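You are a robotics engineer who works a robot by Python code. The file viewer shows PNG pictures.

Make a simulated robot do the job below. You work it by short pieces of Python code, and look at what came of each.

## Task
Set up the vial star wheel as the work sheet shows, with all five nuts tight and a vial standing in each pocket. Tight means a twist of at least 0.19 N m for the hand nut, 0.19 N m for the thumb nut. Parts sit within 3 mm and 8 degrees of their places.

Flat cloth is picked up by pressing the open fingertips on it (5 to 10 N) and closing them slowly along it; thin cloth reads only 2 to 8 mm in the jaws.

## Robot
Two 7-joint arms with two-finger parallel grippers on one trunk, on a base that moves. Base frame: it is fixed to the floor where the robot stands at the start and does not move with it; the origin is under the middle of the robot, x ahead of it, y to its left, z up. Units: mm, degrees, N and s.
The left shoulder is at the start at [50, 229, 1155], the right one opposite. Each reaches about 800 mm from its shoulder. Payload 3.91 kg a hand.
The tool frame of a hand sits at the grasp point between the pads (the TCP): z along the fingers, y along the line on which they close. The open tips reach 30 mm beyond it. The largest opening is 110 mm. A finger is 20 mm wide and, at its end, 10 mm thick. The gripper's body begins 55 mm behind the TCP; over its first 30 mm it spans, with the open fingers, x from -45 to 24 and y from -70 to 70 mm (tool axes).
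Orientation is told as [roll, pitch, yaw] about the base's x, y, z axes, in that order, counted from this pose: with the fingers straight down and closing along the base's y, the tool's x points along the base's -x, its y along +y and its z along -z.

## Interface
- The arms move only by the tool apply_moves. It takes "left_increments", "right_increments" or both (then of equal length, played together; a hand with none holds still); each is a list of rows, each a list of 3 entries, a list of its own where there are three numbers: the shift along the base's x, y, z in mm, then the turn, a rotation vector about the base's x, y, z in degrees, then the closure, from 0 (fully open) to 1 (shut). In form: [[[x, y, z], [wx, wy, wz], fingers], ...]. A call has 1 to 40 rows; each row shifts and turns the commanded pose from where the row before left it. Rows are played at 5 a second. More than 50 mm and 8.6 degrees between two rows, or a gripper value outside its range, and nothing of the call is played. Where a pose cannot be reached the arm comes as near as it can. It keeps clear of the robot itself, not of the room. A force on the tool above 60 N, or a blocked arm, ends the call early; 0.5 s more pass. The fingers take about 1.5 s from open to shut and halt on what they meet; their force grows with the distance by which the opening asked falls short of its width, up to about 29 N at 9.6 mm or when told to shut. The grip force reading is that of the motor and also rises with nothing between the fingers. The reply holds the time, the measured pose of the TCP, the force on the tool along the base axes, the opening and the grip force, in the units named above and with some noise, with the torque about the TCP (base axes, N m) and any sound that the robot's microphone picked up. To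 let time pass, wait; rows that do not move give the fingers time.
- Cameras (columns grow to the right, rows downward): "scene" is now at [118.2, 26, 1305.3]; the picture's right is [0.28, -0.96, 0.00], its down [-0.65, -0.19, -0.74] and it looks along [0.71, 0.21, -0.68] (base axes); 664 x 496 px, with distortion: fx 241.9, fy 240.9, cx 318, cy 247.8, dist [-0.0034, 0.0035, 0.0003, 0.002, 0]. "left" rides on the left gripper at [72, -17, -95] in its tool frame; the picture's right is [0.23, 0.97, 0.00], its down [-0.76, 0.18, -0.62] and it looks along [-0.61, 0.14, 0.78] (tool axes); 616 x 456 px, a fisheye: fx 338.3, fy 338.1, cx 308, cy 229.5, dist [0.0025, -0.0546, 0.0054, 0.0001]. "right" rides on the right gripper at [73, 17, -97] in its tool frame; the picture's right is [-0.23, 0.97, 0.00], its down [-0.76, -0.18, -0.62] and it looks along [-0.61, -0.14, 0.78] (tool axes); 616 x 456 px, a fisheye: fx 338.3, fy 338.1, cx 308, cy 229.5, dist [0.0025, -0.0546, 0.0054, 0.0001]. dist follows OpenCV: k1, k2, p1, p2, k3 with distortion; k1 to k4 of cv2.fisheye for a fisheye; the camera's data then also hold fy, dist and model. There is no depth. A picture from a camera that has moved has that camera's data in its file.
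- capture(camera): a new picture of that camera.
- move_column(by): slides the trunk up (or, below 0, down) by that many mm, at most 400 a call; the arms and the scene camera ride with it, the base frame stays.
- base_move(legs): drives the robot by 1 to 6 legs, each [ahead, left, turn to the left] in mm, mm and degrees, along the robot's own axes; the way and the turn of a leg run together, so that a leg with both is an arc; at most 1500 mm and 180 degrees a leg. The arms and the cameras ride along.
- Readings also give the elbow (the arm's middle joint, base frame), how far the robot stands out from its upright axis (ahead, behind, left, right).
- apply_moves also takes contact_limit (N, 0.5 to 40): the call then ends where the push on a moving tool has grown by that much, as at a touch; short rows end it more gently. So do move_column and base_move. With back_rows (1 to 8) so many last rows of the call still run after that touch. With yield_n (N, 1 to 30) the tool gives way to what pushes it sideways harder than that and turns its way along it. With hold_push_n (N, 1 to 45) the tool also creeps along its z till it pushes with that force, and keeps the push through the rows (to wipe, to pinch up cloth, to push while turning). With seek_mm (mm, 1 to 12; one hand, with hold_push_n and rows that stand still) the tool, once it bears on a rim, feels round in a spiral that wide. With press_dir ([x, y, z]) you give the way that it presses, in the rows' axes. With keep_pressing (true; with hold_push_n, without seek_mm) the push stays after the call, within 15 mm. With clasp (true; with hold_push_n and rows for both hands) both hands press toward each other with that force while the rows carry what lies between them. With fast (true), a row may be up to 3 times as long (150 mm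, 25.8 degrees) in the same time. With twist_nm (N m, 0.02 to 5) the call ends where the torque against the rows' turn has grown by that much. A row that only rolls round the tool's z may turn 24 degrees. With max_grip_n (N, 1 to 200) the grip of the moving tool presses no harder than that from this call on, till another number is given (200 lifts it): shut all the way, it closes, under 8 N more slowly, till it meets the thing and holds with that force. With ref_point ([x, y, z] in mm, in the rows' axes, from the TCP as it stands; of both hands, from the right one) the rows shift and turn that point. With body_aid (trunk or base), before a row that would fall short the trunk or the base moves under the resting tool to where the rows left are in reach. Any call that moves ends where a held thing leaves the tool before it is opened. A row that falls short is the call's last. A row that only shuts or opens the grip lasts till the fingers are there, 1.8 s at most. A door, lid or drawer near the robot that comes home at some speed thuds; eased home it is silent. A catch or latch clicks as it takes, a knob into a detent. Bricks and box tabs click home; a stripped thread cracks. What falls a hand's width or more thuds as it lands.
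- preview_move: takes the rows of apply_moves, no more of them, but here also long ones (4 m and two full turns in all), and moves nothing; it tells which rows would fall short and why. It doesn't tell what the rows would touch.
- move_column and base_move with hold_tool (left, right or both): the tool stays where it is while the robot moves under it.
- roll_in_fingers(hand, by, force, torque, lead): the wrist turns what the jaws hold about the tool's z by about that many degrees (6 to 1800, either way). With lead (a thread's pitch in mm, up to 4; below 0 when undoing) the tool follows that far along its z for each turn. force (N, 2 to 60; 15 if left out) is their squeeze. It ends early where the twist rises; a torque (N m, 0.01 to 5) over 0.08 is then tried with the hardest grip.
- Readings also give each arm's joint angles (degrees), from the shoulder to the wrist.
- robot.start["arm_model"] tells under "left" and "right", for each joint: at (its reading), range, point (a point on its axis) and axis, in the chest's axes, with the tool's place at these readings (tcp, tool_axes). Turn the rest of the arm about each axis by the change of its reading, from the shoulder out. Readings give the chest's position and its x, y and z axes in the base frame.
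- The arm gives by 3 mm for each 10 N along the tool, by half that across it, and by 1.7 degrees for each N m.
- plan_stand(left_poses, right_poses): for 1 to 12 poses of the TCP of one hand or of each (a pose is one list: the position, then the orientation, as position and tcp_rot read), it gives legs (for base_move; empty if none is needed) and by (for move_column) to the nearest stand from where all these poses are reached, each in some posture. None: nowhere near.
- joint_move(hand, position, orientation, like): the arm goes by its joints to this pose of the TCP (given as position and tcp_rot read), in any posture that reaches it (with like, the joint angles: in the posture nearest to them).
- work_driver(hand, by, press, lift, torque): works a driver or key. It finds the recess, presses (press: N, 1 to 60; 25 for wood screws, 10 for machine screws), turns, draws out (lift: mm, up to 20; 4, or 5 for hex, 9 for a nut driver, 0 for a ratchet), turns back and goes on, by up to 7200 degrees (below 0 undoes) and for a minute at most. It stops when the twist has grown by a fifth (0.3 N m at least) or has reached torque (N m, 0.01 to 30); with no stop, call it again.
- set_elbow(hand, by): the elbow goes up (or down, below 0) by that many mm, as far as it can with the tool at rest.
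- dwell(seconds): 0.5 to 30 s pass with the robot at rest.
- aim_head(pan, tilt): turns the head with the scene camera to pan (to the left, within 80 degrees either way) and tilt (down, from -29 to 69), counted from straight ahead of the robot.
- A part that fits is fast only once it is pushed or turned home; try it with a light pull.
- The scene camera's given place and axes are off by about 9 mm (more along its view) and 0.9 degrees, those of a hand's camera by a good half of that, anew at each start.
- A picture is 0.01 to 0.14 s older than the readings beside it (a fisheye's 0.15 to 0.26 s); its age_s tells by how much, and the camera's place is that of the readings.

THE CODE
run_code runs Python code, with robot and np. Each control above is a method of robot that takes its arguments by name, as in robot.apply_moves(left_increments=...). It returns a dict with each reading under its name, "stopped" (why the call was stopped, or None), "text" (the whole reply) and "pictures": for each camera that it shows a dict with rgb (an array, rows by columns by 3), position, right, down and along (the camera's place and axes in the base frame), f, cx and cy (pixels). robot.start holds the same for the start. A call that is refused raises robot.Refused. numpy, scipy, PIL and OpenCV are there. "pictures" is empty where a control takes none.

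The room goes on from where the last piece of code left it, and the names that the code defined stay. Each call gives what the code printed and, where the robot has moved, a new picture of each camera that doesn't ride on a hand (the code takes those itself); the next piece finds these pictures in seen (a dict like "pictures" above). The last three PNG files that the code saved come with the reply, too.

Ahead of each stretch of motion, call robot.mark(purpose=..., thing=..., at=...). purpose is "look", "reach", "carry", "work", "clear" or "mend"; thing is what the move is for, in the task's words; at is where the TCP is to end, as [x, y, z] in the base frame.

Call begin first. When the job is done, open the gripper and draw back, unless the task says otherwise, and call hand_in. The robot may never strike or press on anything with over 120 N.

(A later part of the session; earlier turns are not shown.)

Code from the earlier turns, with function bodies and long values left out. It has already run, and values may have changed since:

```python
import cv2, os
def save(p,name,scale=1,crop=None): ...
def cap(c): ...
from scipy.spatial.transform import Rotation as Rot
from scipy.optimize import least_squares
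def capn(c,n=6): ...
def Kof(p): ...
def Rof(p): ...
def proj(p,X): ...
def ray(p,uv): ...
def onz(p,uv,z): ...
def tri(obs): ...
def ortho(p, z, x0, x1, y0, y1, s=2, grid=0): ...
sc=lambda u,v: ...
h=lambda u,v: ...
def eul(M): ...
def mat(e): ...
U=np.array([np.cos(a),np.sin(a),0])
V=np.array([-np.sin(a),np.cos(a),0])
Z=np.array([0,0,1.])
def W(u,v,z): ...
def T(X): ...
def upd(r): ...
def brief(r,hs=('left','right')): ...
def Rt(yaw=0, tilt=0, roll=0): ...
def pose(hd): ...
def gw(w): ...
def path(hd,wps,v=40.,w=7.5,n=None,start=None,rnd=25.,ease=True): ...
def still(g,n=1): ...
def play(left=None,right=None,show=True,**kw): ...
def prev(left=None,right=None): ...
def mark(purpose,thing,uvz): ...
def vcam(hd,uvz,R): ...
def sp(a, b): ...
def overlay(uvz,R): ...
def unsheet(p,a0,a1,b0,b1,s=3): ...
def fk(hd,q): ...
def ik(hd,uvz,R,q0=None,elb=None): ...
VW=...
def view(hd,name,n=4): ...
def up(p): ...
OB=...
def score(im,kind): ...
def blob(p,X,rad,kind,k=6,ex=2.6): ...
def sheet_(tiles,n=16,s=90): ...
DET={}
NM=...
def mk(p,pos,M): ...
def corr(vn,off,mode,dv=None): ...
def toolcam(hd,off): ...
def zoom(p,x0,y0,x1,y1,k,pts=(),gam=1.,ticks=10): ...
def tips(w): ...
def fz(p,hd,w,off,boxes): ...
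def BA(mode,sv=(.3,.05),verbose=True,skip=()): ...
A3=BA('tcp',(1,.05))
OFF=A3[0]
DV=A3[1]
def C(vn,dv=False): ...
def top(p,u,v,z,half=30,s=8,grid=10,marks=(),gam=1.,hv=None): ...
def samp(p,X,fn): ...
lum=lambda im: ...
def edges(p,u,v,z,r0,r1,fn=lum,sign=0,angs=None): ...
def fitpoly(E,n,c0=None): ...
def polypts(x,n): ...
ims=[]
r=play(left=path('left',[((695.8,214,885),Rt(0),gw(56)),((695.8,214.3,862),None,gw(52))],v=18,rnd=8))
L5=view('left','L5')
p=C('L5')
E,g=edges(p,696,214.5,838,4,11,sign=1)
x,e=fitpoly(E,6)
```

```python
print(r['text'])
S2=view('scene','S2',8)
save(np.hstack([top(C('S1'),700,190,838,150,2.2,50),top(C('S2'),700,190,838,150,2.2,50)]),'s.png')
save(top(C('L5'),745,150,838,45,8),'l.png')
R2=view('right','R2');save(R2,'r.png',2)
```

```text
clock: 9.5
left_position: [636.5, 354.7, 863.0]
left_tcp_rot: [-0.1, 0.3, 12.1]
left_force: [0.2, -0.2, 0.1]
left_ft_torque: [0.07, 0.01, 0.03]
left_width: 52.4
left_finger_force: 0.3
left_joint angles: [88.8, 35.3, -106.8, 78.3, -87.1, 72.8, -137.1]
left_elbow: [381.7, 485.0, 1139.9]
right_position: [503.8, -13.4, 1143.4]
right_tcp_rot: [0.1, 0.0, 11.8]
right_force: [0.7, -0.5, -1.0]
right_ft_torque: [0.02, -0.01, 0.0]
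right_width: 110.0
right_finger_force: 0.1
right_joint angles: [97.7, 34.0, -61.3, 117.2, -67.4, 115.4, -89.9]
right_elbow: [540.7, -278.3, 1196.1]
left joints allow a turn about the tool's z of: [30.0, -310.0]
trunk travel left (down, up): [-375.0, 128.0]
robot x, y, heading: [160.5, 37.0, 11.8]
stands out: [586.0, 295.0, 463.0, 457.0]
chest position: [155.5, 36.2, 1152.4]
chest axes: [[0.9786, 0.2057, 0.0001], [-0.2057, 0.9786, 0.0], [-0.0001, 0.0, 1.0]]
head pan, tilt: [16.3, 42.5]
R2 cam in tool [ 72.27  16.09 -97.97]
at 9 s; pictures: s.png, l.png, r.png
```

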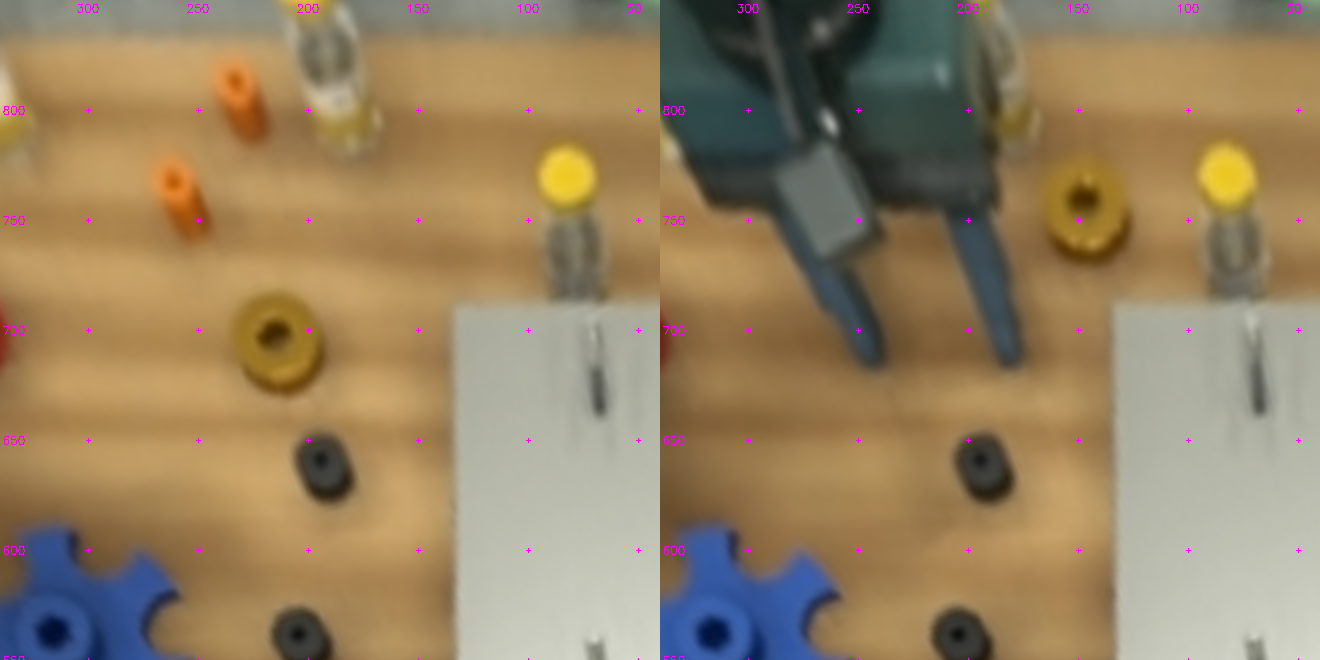

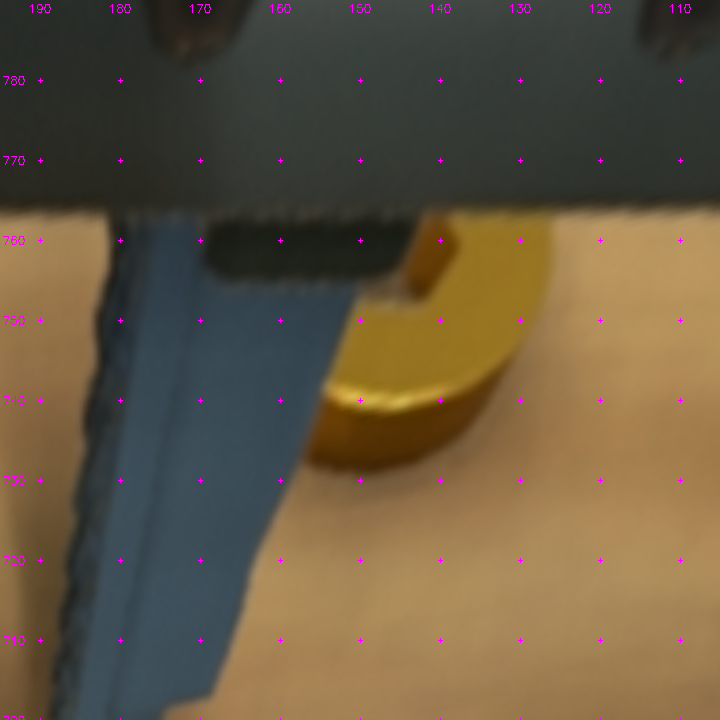

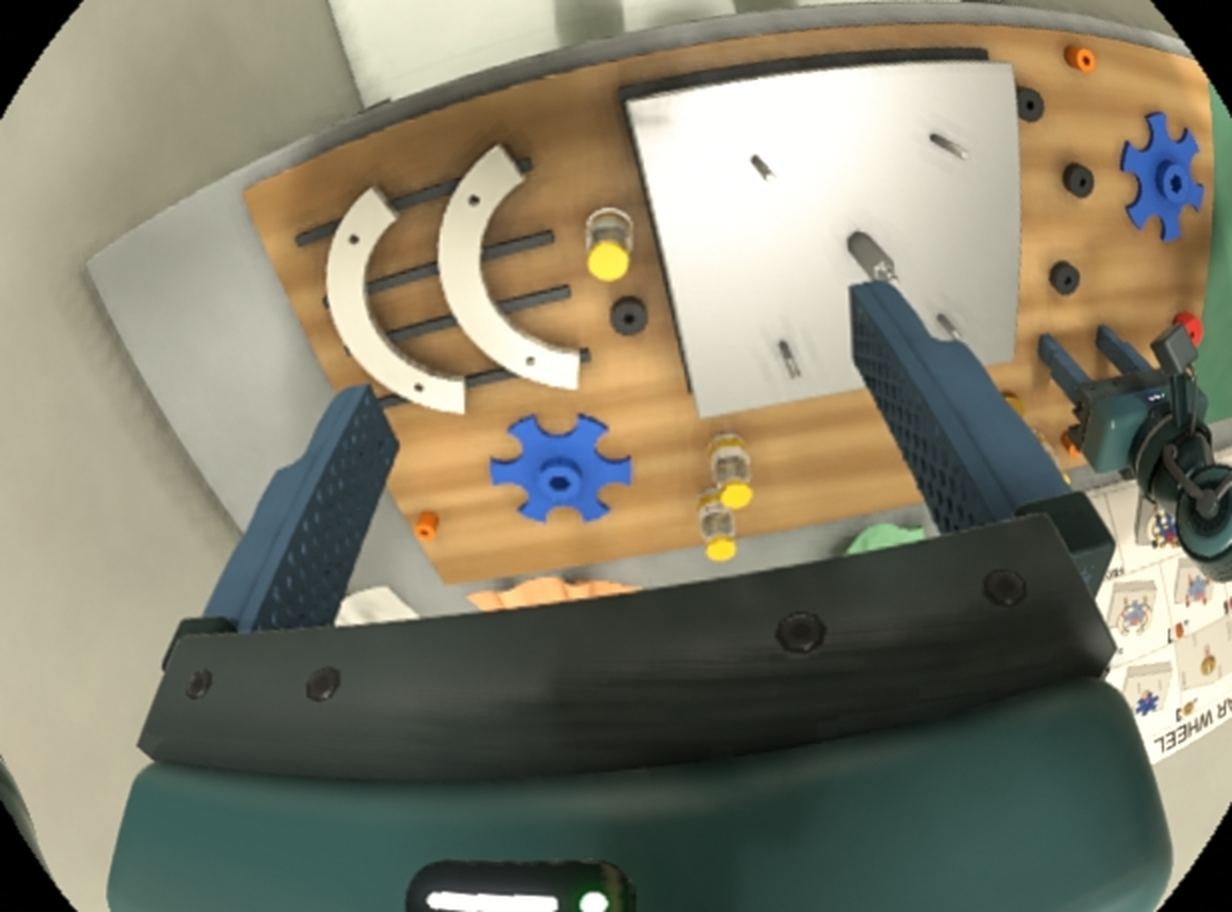

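```python
mark('mend','brass ring, which has moved',(759.5,146,862))
r=play(left=path('left',[((700,210,890),Rt(0),gw(54)),((750,156,893),None,None),((759,146.3,884),None,gw(54))],v=28,rnd=10))
L6=view('left','L6');p=C('L6')
E,g=edges(p,759.5,146,838,4,11,sign=1);x,e=fitpoly(E,6);print(x,e)
save(L6,'l.png',2);save(top(p,759.5,146,838,35,10,marks=[polypts(x,6),(x[0],x[1],20)]),'s.png')
```

```text
t 11.0 stopped: None
  left uvz [759.34 144.99 883.8 ] rot [-0.1, 0.0, 12.1] F [0.4, 0.7, 0.4] Tq [-0.01, 0.05, -0.02] w 54.3 ff 0.1 elb [ 510.47  305.03 1139.1 ] q [88.4, 17.0, -104.8, 53.9, -82.0, 76.8, -143.6]
   left joints allow a turn about the tool's z of : [20.0, -320.0]
L6 cam in tool [ 69.61 -15.72 -94.97]
[759.38 146.22   7.43  -2.67] 0.07144349671708516
at 11 s; pictures: scene, l.png, s.png
```

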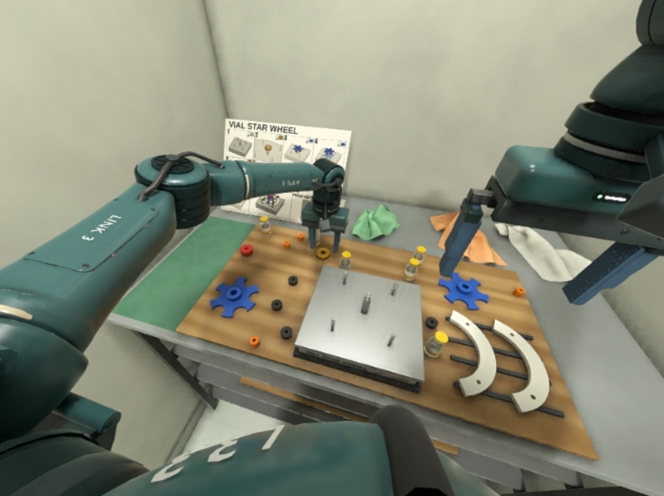

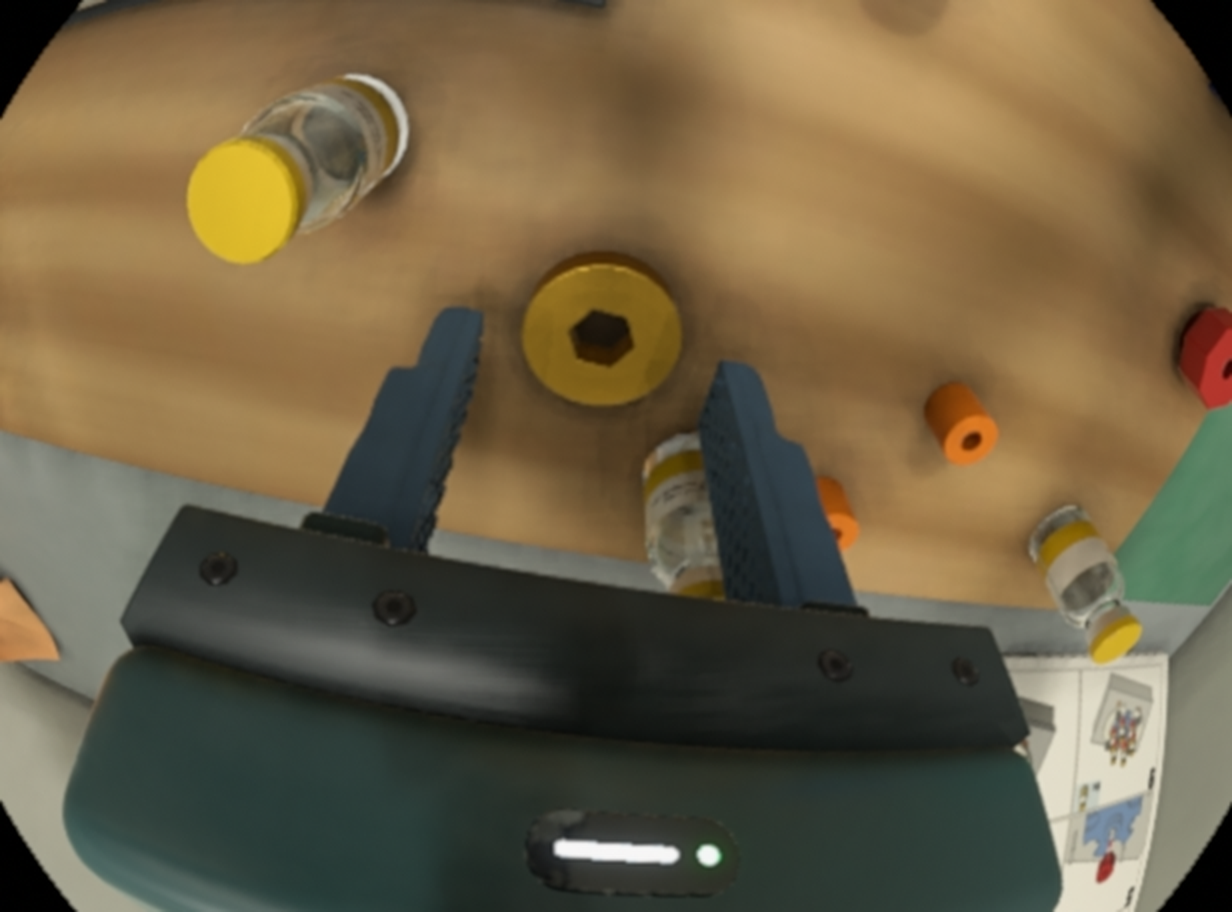

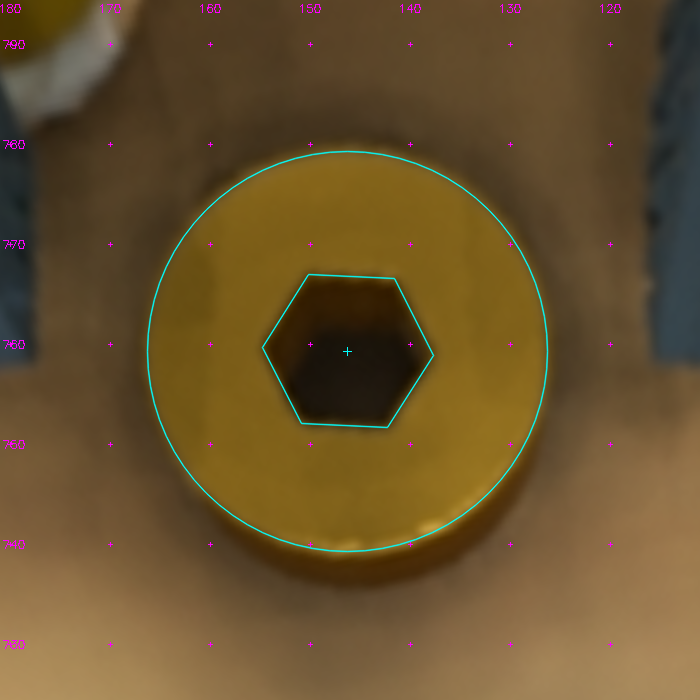

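```python
def row(d=(0,0,0),g=0,w=(0,0,0)): return [W(*d).tolist(),[float(x) for x in W(*w)],float(g)]
mark('reach','brass ring',(759.4,146.2,861.5))
r=play(left=path('left',[((759.4,146.0,861.7),None,gw(48))],v=10))
r=play(left=still(1.0))
L7=view('left','L7');p=C('L7')
E,g=edges(p,759.5,146,838,4,11,sign=1);x,e=fitpoly(E,6);print(x,e)
save(L7,'l.png',2);save(top(p,759.5,146,838,35,10,marks=[polypts(x,6),(x[0],x[1],20)]),'s.png')
```

```text
t 12.5 stopped: None
  left uvz [759.5  147.21 861.5 ] rot [-0.1, 0.0, 12.0] F [-0.8, -2.2, 5.3] Tq [0.06, 0.07, 0.04] w 47.5 ff 0.0 elb [ 516.09  298.73 1124.3 ] q [86.2, 16.3, -105.1, 52.1, -82.7, 75.0, -144.5]
   left joints allow a turn about the tool's z of : [20.0, -320.0]
t 13.3 stopped: None
  left uvz [759.76 147.46 861.5 ] rot [0.0, -0.1, 12.1] F [0.0, 0.1, 4.2] Tq [-0.08, 0.02, 0.02] w 42.1 ff 28.5 elb [ 509.95  302.08 1128.  ] q [86.2, 16.3, -105.2, 52.1, -82.8, 75.0, -144.4]
   left_mean force : [-0.3, -0.02, 4.62]
   right_mean force : [0.07, 0.14, 0.29]
   left joints allow a turn about the tool's z of : [20.0, -320.0]
L7 cam in tool [ 69.88 -17.61 -95.22]
[758.17 147.9    7.37  -3.25] 0.0675778052235998
at 13 s; pictures: scene, l.png, s.png
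```

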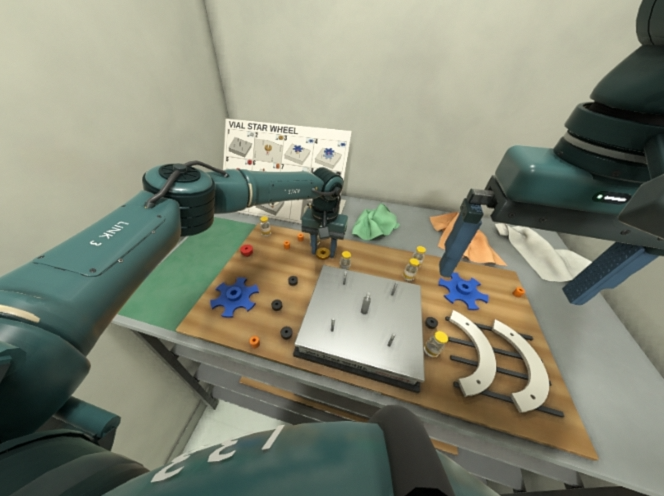

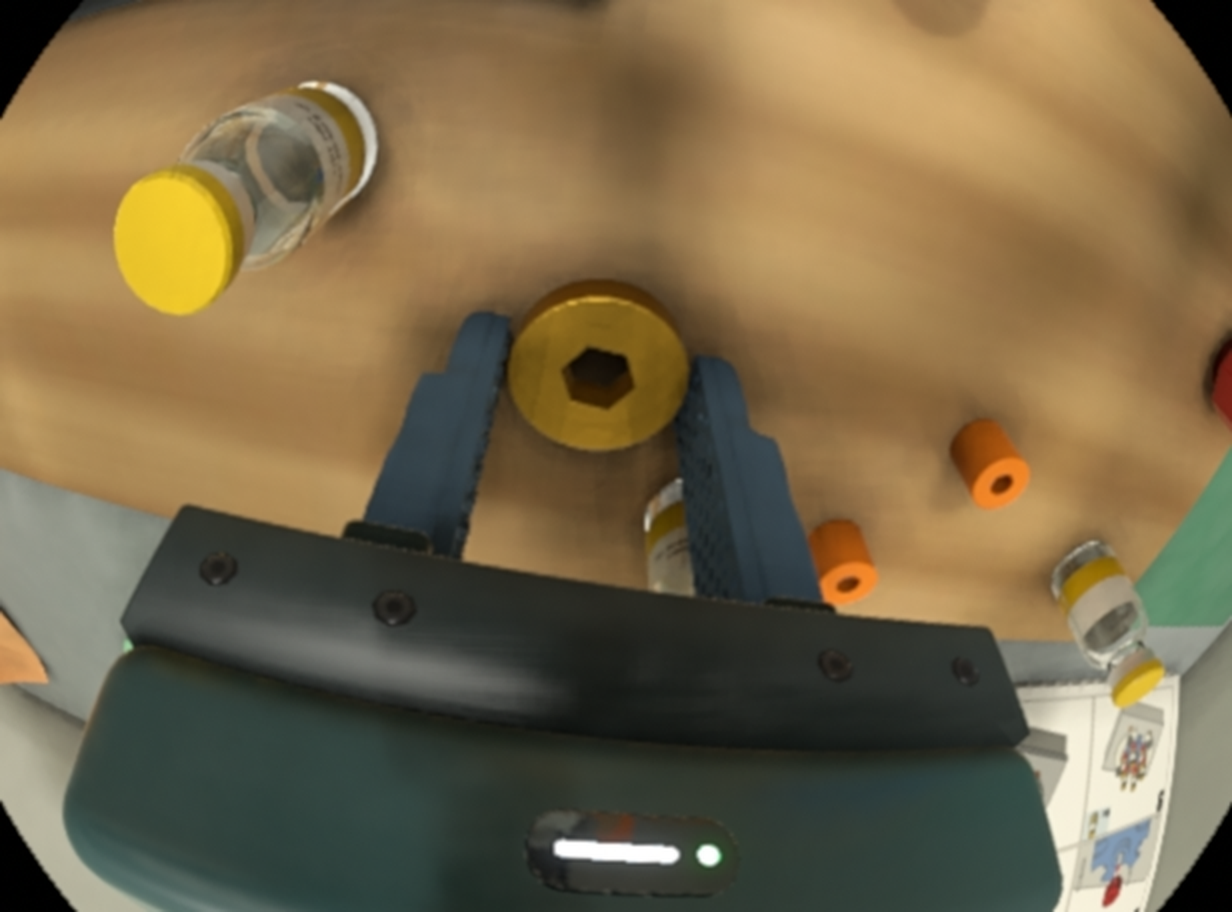

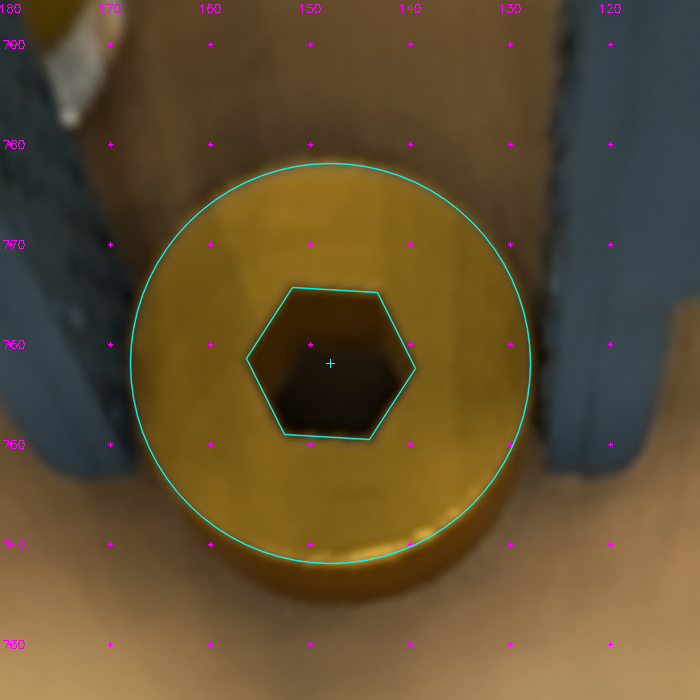

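```python
XB=A3[2]
def detect(vn,objs,XX=None):
    tl=[]
    for on in objs:
        kind,c,rad=OB[on];b=blob(C(vn),XB[on] if on in XB else W(*c),rad,kind,ex=1.9)
        if b is not None: DET[vn,on]=b[0];tl.append((vn+on,b[1]))
    return tl
OB['ring2']=('brass',(759.4,146.2,834),20)
tl=detect('L5',['tn3','red'])+detect('L6',['v3','sp2','v1','ring2'])+detect('L7',['v3','sp2','sp3','v1'])+detect('S2',['ring2','v3','tn3','tn2','tn1','sp1','v4','v5','v6','tn4','red'])+detect('R2',['v4','v5','v6','tn4','sp4','tn2','tn3','sp1'])
save(sheet_(tl,10,130),'s.png')
A4=BA('tcp',(1.0,.05));A5=BA('cam',(1.0,.05))
```

```text
tcp cost 41.2 rms 0.16 finger [ 9.49 30.1   0.17] rms 0.2
scene [-1.81 -6.93 -5.89 -0.32  0.71 -0.53] sd [2.25 2.53 2.05 0.18 0.16 0.14]
left [  7.78   2.5  -10.24  -0.05   0.36   0.06] sd [0.5  0.37 1.13 0.12 0.12 0.08]
right [ 1.18  2.47 -1.72  0.03  0.08 -0.22] sd [0.48 0.35 1.1  0.14 0.09 0.08]
L0 [ 0.57  2.07  0.09  0.02 -0.02  0.03] {}
L1 [-0.56 -0.65  0.8  -0.01 -0.01 -0.03] {'v4': [0.1, 0.8]}
L3 [-0.55  0.29 -0.44  0.01  0.02 -0.01] {}
L4 [ 1.18  0.31 -0.01  0.02  0.   -0.  ] {}
L5 [ 0.17 -0.26 -0.02 -0.   -0.   -0.  ] {}
L6 [-1.2   0.24 -0.69 -0.01  0.01  0.01] {}
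L7 [ 0.14 -1.56  0.49 -0.01 -0.    0.02] {}
R0 [-0.09  0.53 -0.66  0.02  0.01 -0.04] {}
R1 [-0.29 -0.67  0.49 -0.   -0.01  0.02] {}
R2 [ 0.63 -0.02 -0.17 -0.   -0.    0.01] {}
S0 [-0.31  0.38  0.19  0.01 -0.03 -0.02] {}
S1 [ 0.23 -0.48  0.62 -0.01  0.02  0.04] {}
S2 [ 0.05  0.4   0.32 -0.06 -0.   -0.02] {}
red [698.2 352.7 843.5]; ring [696.5 214.5 833.8]; ring2 [758.1 146.7 831.6]; sp1 [463.7 210.4 837.7]; sp2 [757.7 256.4 837.7]; sp3 [801.5 228.7 838.5]; sp4 [ 761.4 -345.2  837.8]; tn1 [500.5 155.5 842. ]; tn2 [557.1 201.5 842.6]; tn3 [635.  191.5 842.7]; tn4 [ 612.1 -135.7  841.5]; v1 [795.9 340.  886.3]; v2 [798.1 183.9 887. ]; v3 [716.5  77.  888.3]; v4 [745.6 -90.9 882. ]; v5 [ 793.  -105.1  886.9]; v6 [ 552.3 -135.1  886.8]; 
cam cost 41.7 rms 0.16 finger [ 9.49 30.09  0.16] rms 0.2
scene [-1.9  -7.2  -5.77 -0.24  0.74 -0.55] sd [2.23 2.54 2.06 0.18 0.16 0.14]
left [  7.76   2.43 -10.29  -0.04   0.38   0.12] sd [0.52 0.34 1.13 0.13 0.11 0.08]
right [ 1.29  2.65 -1.46 -0.07  0.03 -0.21] sd [0.49 0.35 1.1  0.14 0.09 0.08]
L0 [ 0.72  0.91  0.63  0.01 -0.03  0.  ] {}
L1 [-1.98  0.51  0.58  0.01  0.01 -0.01] {'v4': [0.1, 0.9]}
L3 [-0.52 -0.21 -0.3  -0.    0.01 -0.01] {}
L4 [ 0.22 -0.46  0.67  0.01  0.01 -0.01] {}
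L5 [ 1.17  0.34  0.12 -0.   -0.    0.01] {}
L6 [-1.08 -0.66 -0.91 -0.    0.01 -0.02] {}
L7 [ 0.16 -0.57 -0.07 -0.02  0.    0.03] {}
R0 [ 0.42 -0.79 -0.8  -0.01  0.01 -0.09] {}
R1 [-0.3   0.12  0.32  0.01 -0.01  0.04] {}
R2 [ 0.54  0.83 -0.47  0.    0.    0.02] {}
S0 [-0.58  0.38  0.17  0.02 -0.02 -0.03] {}
S1 [ 0.36 -0.44  0.66 -0.01  0.02  0.04] {}
S2 [ 0.2   0.44  0.31 -0.06 -0.01 -0.02] {}
red [700.6 353.6 842.8]; ring [698.9 215.1 833.1]; ring2 [760.9 147.2 830.8]; sp1 [465.3 210.8 836.9]; sp2 [760.  256.9 837.4]; sp3 [803.9 229.3 838.2]; sp4 [ 765.  -347.3  836.2]; tn1 [502.2 155.8 841.4]; tn2 [559.  202.  841.8]; tn3 [637.2 192.  841.9]; tn4 [ 614.1 -136.2  840.8]; v1 [798.2 340.8 886.1]; v2 [800.6 184.4 886.5]; v3 [719.2  77.  887.5]; v4 [748.2 -91.3 881.5]; v5 [ 795.7 -105.6  886.6]; v6 [ 554.  -135.4  886.4];
at 13 s; pictures: s.png
```

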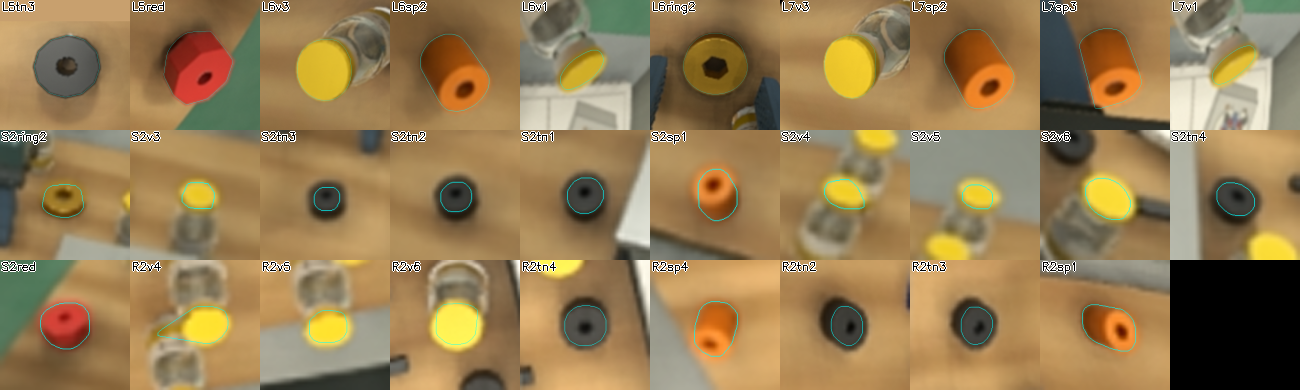

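```python
OFF=A4[0];DV=A4[1];XB=A4[2]
save(np.vstack([np.hstack([top(C('R2',1),727,-211,836,65,5,20),top(C('L1',1),560,308,836,65,5,20)]),np.hstack([top(C('S2',1),727,-211,836,65,5,20),top(C('L0',1),560,308,836,65,5,20)])]),'s.png')
def tri_top(items):
    obs=[(C(vn,1),proj(C(vn,1),W(u,v,z))[0]) for vn,u,v,z in items];X,e=tri(obs);return T(X).round(1),e
print('shaft tip',tri_top([('L0',603,-13,878),('L1',584,-25,878),('S1',617.5,6.7,878)]))
print('hex top',tri_top([('L0',594.5,-7,878),('L1',581,-15.5,878),('R1',594,24.5,878)]))
print('stud FL',tri_top([('L0',524.5,53.5,878),('L1',513.8,45.5,878),('R1',524,83,878),('S1',536,66,878)]))
print('stud FR',tri_top([('L0',526,-62,878),('L1',515,-71,878),('R1',524,-38,878),('S1',536.5,-52,878)]))
print('stud BL',tri_top([('L0',652,55,878),('L1',644.5,46,878)]))
```

```text
shaft tip (array([572. ,   9.6, 938.1]), [[-0.1, -0.6], [0.4, 0.0], [0.2, -0.4]])
hex top (array([572.3,   9.3, 923.2]), [[-0.1, -0.3], [0.1, 0.0], [0.1, 0.3]])
stud FL (array([511.7,  62.6, 918.9]), [[-0.2, 0.4], [0.2, -0.2], [0.0, -0.1], [-0.0, 0.1]])
stud FR (array([513. , -44.3, 916.9]), [[-0.7, 0.0], [0.4, -0.1], [0.3, 0.6], [-0.2, 0.2]])
stud BL (array([631.9,  61.7, 912.9]), [[-0.8, 0.7], [0.9, -0.6]])
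at 13 s; pictures: s.png
```

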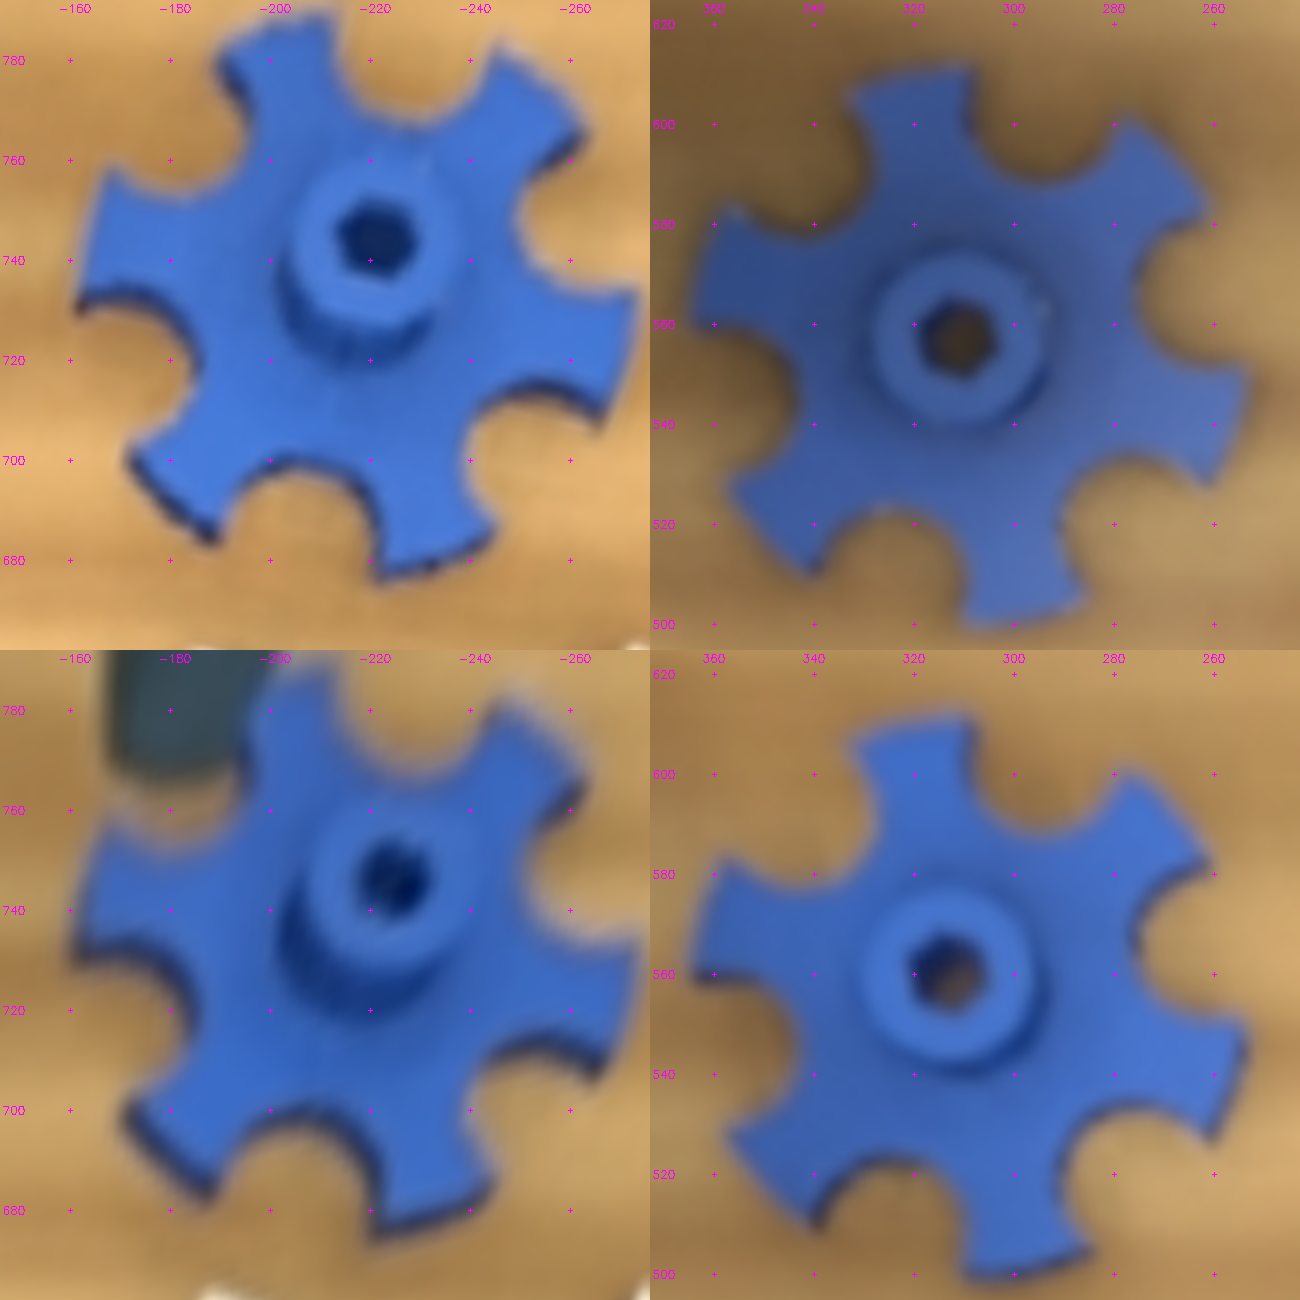

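```python
mark('carry','brass ring onto the shaft',(572.3,9.3,910))
l=path('left',[((757,147,935),Rt(0),1),((680,95,1010),Rt(-13),1),((573.7,8.4,1008),Rt(-26.7),1)],v=38)
rr=path('right',[((660,-205,1060),Rt(8),gw(80)),((733.5,-217,915),Rt(14),gw(56))],v=38)
print(len(l),len(rr));prev(l,rr)
r=play(l,rr)
L8=view('left','L8');R3=view('right','R3')
save(L8,'l.png',2);save(R3,'r.png',2)
```

```text
11 12
every row is in reach
t 16.4 stopped: None
  left uvz [ 573.97    9.27 1005.1 ] rot [-0.1, -0.1, -15.0] F [0.1, 0.5, -1.0] Tq [0.0, 0.01, -0.01] w 42.1 ff 28.4 elb [ 506.78  298.25 1223.6 ] q [103.8, 16.6, -97.9, 98.6, -77.7, 84.2, -126.3]
  right uvz [ 733.4  -217.03  914.6 ] rot [0.1, 0.1, 26.0] F [-0.1, -0.2, 0.9] Tq [0.05, 0.01, -0.03] w 56.0 ff 0.0 elb [ 477.74 -379.01 1131.9 ] q [85.7, 32.4, -91.7, 68.2, -91.8, 85.0, -158.1]
   left joints allow a turn about the tool's z of : [40.0, -330.0]
   right joints allow a turn about the tool's z of : [330.0, -10.0]
L8 cam in tool [ 70.42 -17.63 -95.69]
R3 cam in tool [ 71.72  17.71 -96.64]
at 16 s; pictures: scene, l.png, r.png
```

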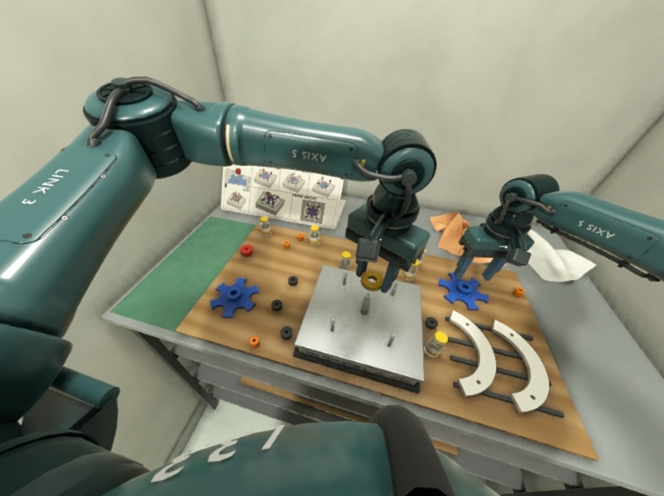

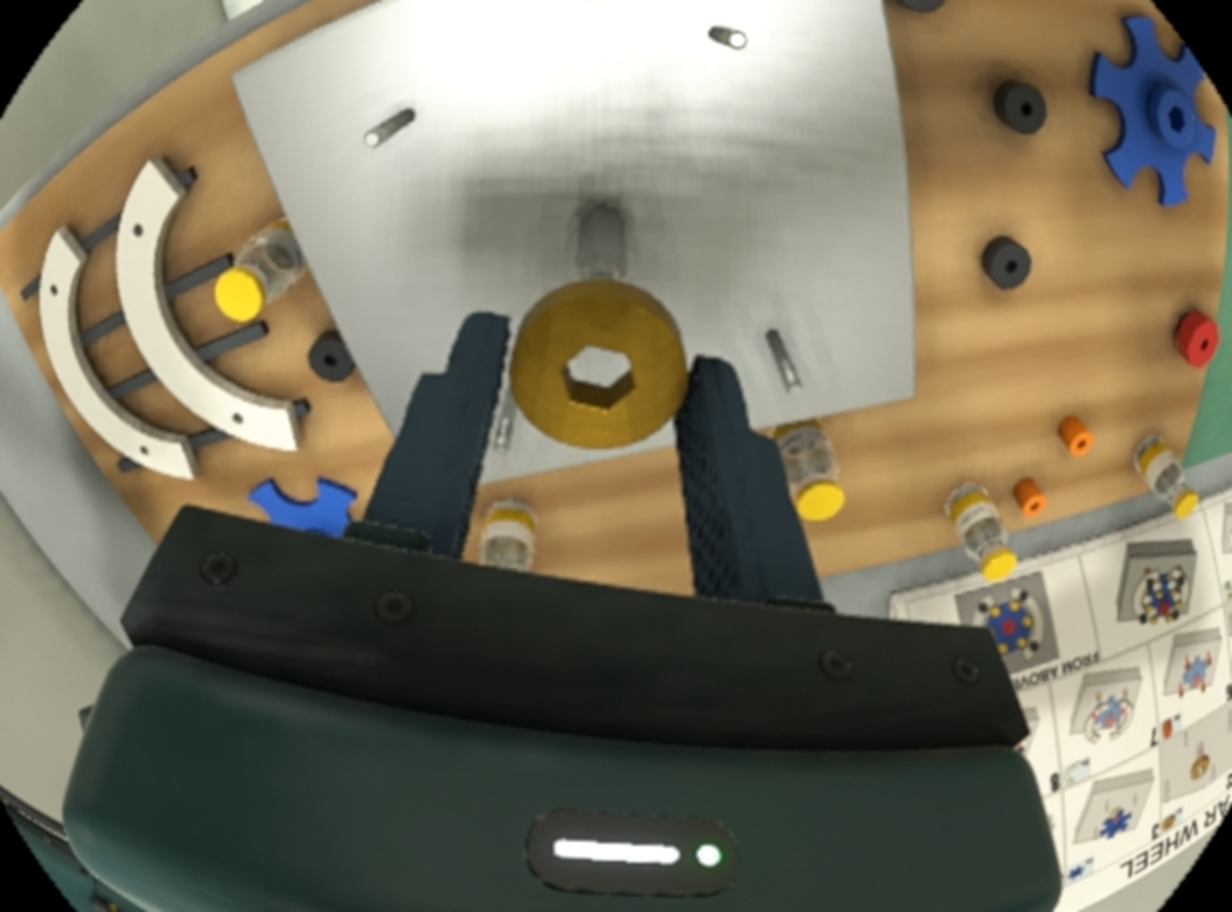

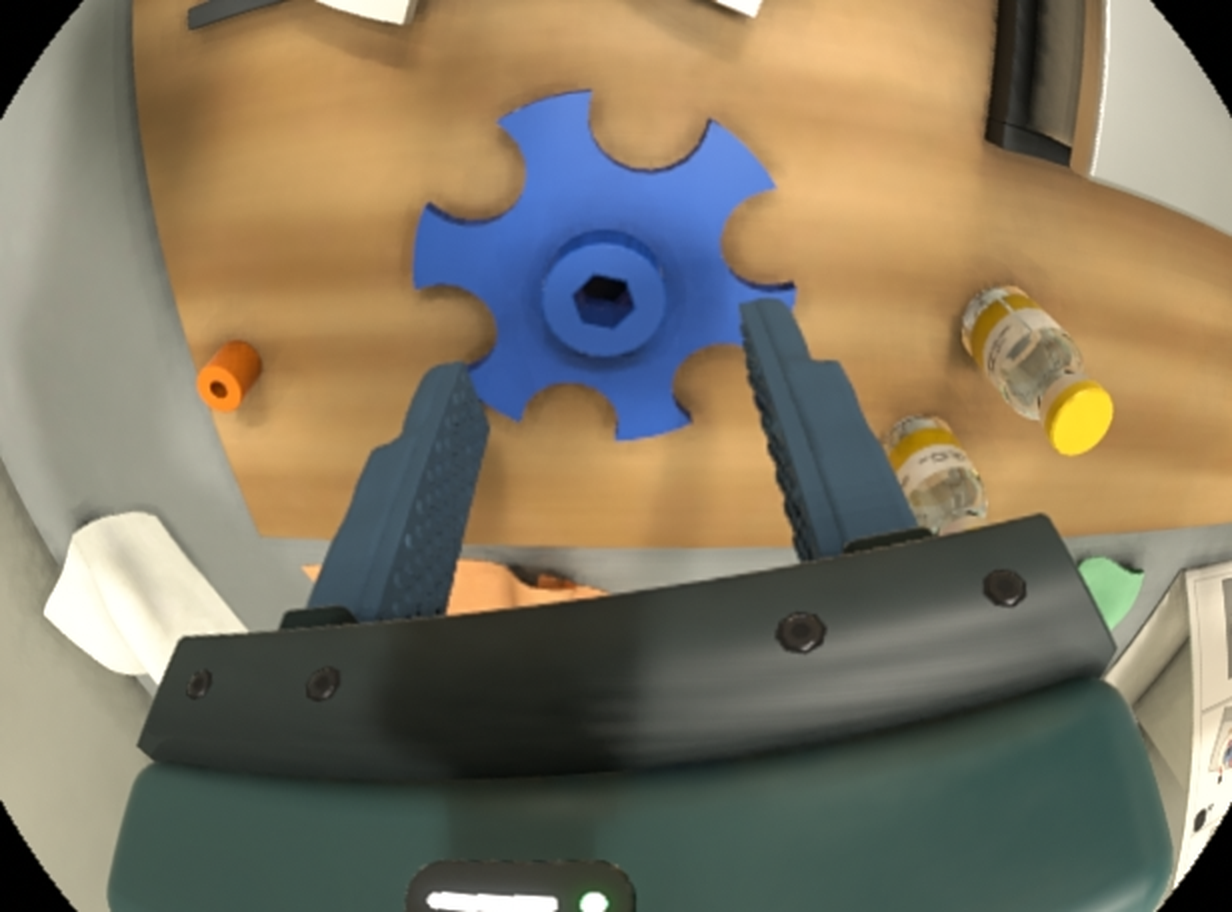

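```python
p=C('L8')
def intool(vn,zt,half=30,s=10,marks=(),gam=1,c=(0,0),hv=None):
    return top(TC(vn),c[0],c[1],-zt,half,s,10,marks,gam,hv)
def TC(vn):
    # camera as if the tool stood at the origin, pointing down with yaw 0
    hd,p=VW[vn];R=Rt(0);o=OFF[hd]
    return mk(p,R@(NM[hd][0]+o[:3]),R@NM[hd][1]@Rot.from_rotvec(np.radians(o[3:])).as_matrix())
for zt in(23,24,25,26):
    q=TC('L8');E,g=edges(q,-1,0,-zt,4,11,angs=np.r_[0:60:3,300:360:3],sign=0)
    E2,g=edges(q,-1,0,-zt,17,23,fn=lambda im:(im[...,1]-im[...,2])/(im[...,1]+5),sign=-1,angs=np.r_[0:65:3,295:360:3,70:110:3,250:290:3]);x2,e=fitpoly(E2,0,(-1,0));print(zt,x2,e)
save(np.hstack([intool('L7',24.5,gam=.7),intool('L8',24.5,gam=.7)]),'l.png')
save(np.hstack([top(p,578,9.3,878,22,14,5,marks=[polypts([572.3,9.3,7,30],6)]),top(C('R2',1),578,9.3,878,22,14,5,marks=[polypts([572.3,9.3,7,30],6)])]),'s.png')
STUD={'FL':(512.3,63),'FR':(512.5,-44.5),'BL':(631.7,63),'BR':(632,-43.7)}
save(np.vstack([np.hstack([top(p,*STUD[k],z,12,12,5,marks=[(*STUD[k],2.5)]) for k in STUD]) for z in(878,918)]),'r.png')
```

```text
23 [-2.74  0.67 20.05  0.  ] 0.22663833409840528
24 [-2.04  0.75 20.14  0.  ] 0.19324573403405765
25 [-1.46  0.84 20.29  0.  ] 0.2284213776928059
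26 [-0.8   0.92 20.41  0.  ] 0.2009079718968323
at 16 s; pictures: l.png, s.png, r.png
```

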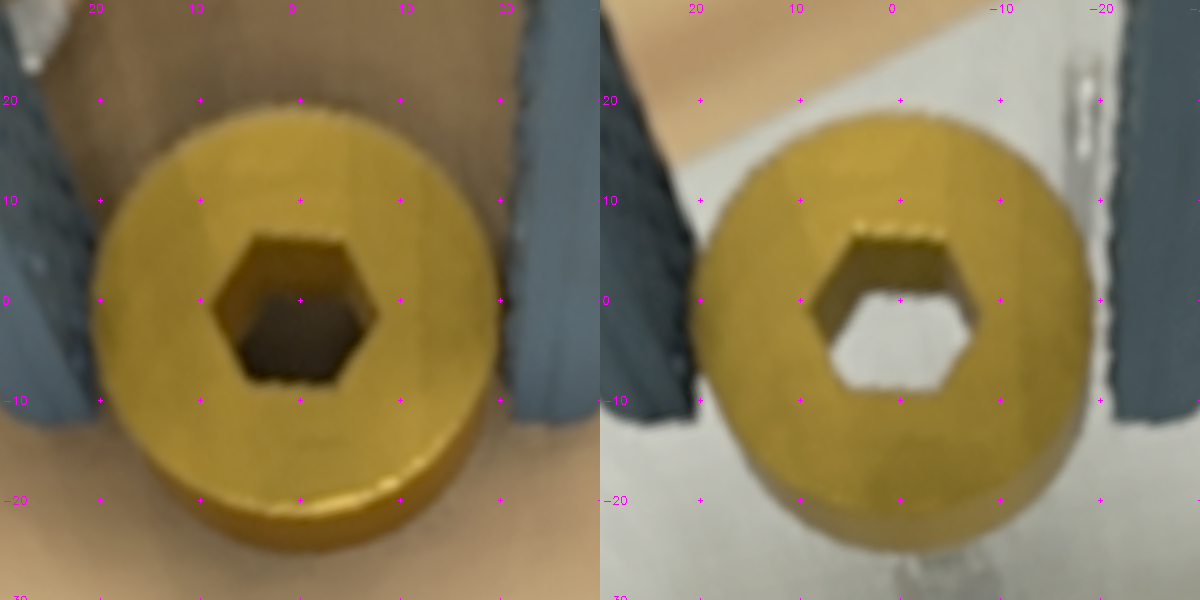

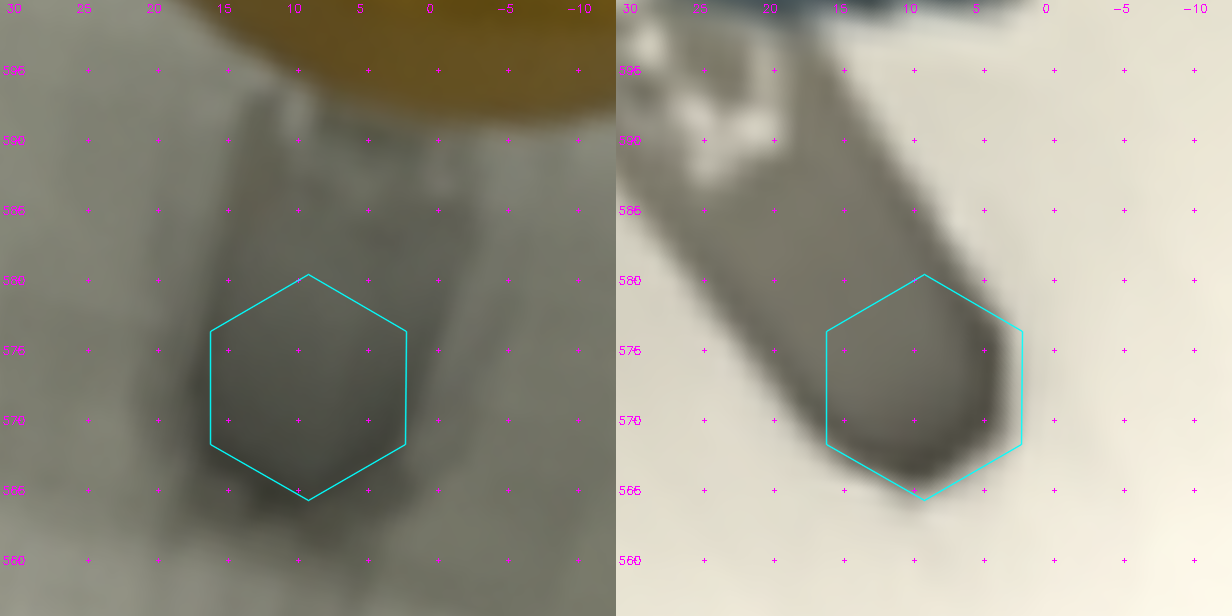

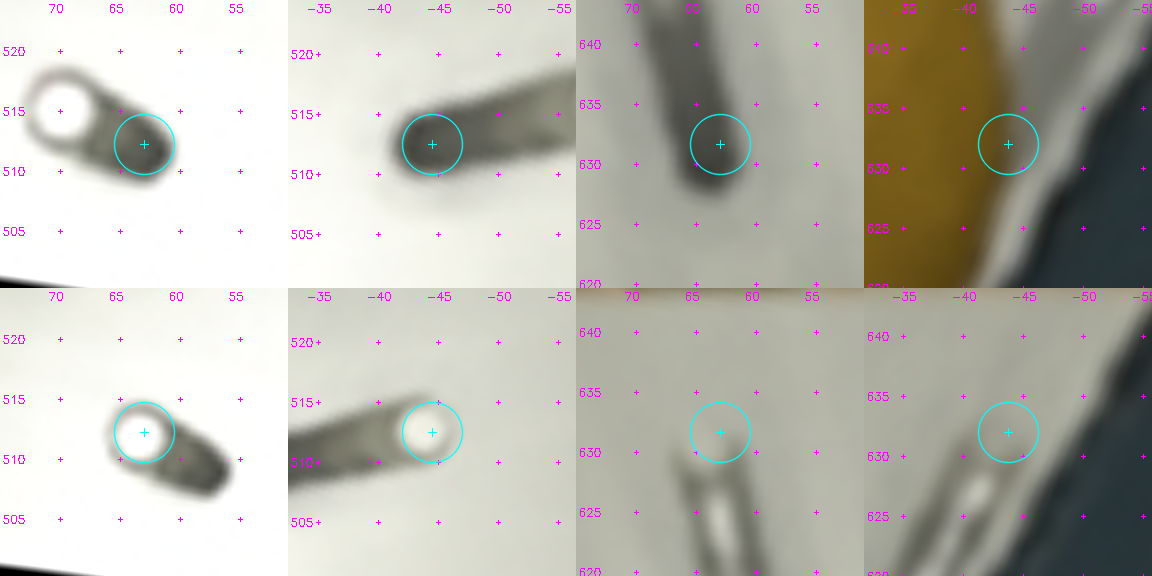

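```python
def rel(hd,d,yaw=0,g=None,v=20,n=None):
    P,R=pose(hd);return path(hd,[(T(P)+np.array(d,float),Rot.from_euler('z',yaw,degrees=True).as_matrix()@R,g)],v=v,n=n)
mark('carry','brass ring onto the shaft',(572.3,9.3,912))
r=play(left=rel('left',(-1.5,-.65,-44),v=16))
L9=view('left','L9')
save(np.hstack([intool('L9',24,20,15,gam=.7),top(C('L9'),571.3,10,938,20,15,5,gam=.7)]),'l.png');save(L9,'s.png',2)
```

```text
t 17.8 stopped: None
  left uvz [572.81   7.16 962.5 ] rot [-0.1, -0.1, -15.0] F [0.1, -0.1, -0.6] Tq [-0.02, -0.01, 0.01] w 42.1 ff 29.1 elb [ 509.68  297.94 1199.3 ] q [99.6, 16.0, -100.9, 99.2, -82.3, 80.4, -125.1]
   left joints allow a turn about the tool's z of : [40.0, -330.0]
L9 cam in tool [ 70.89 -17.03 -94.69]
at 18 s; pictures: scene, l.png, s.png
```

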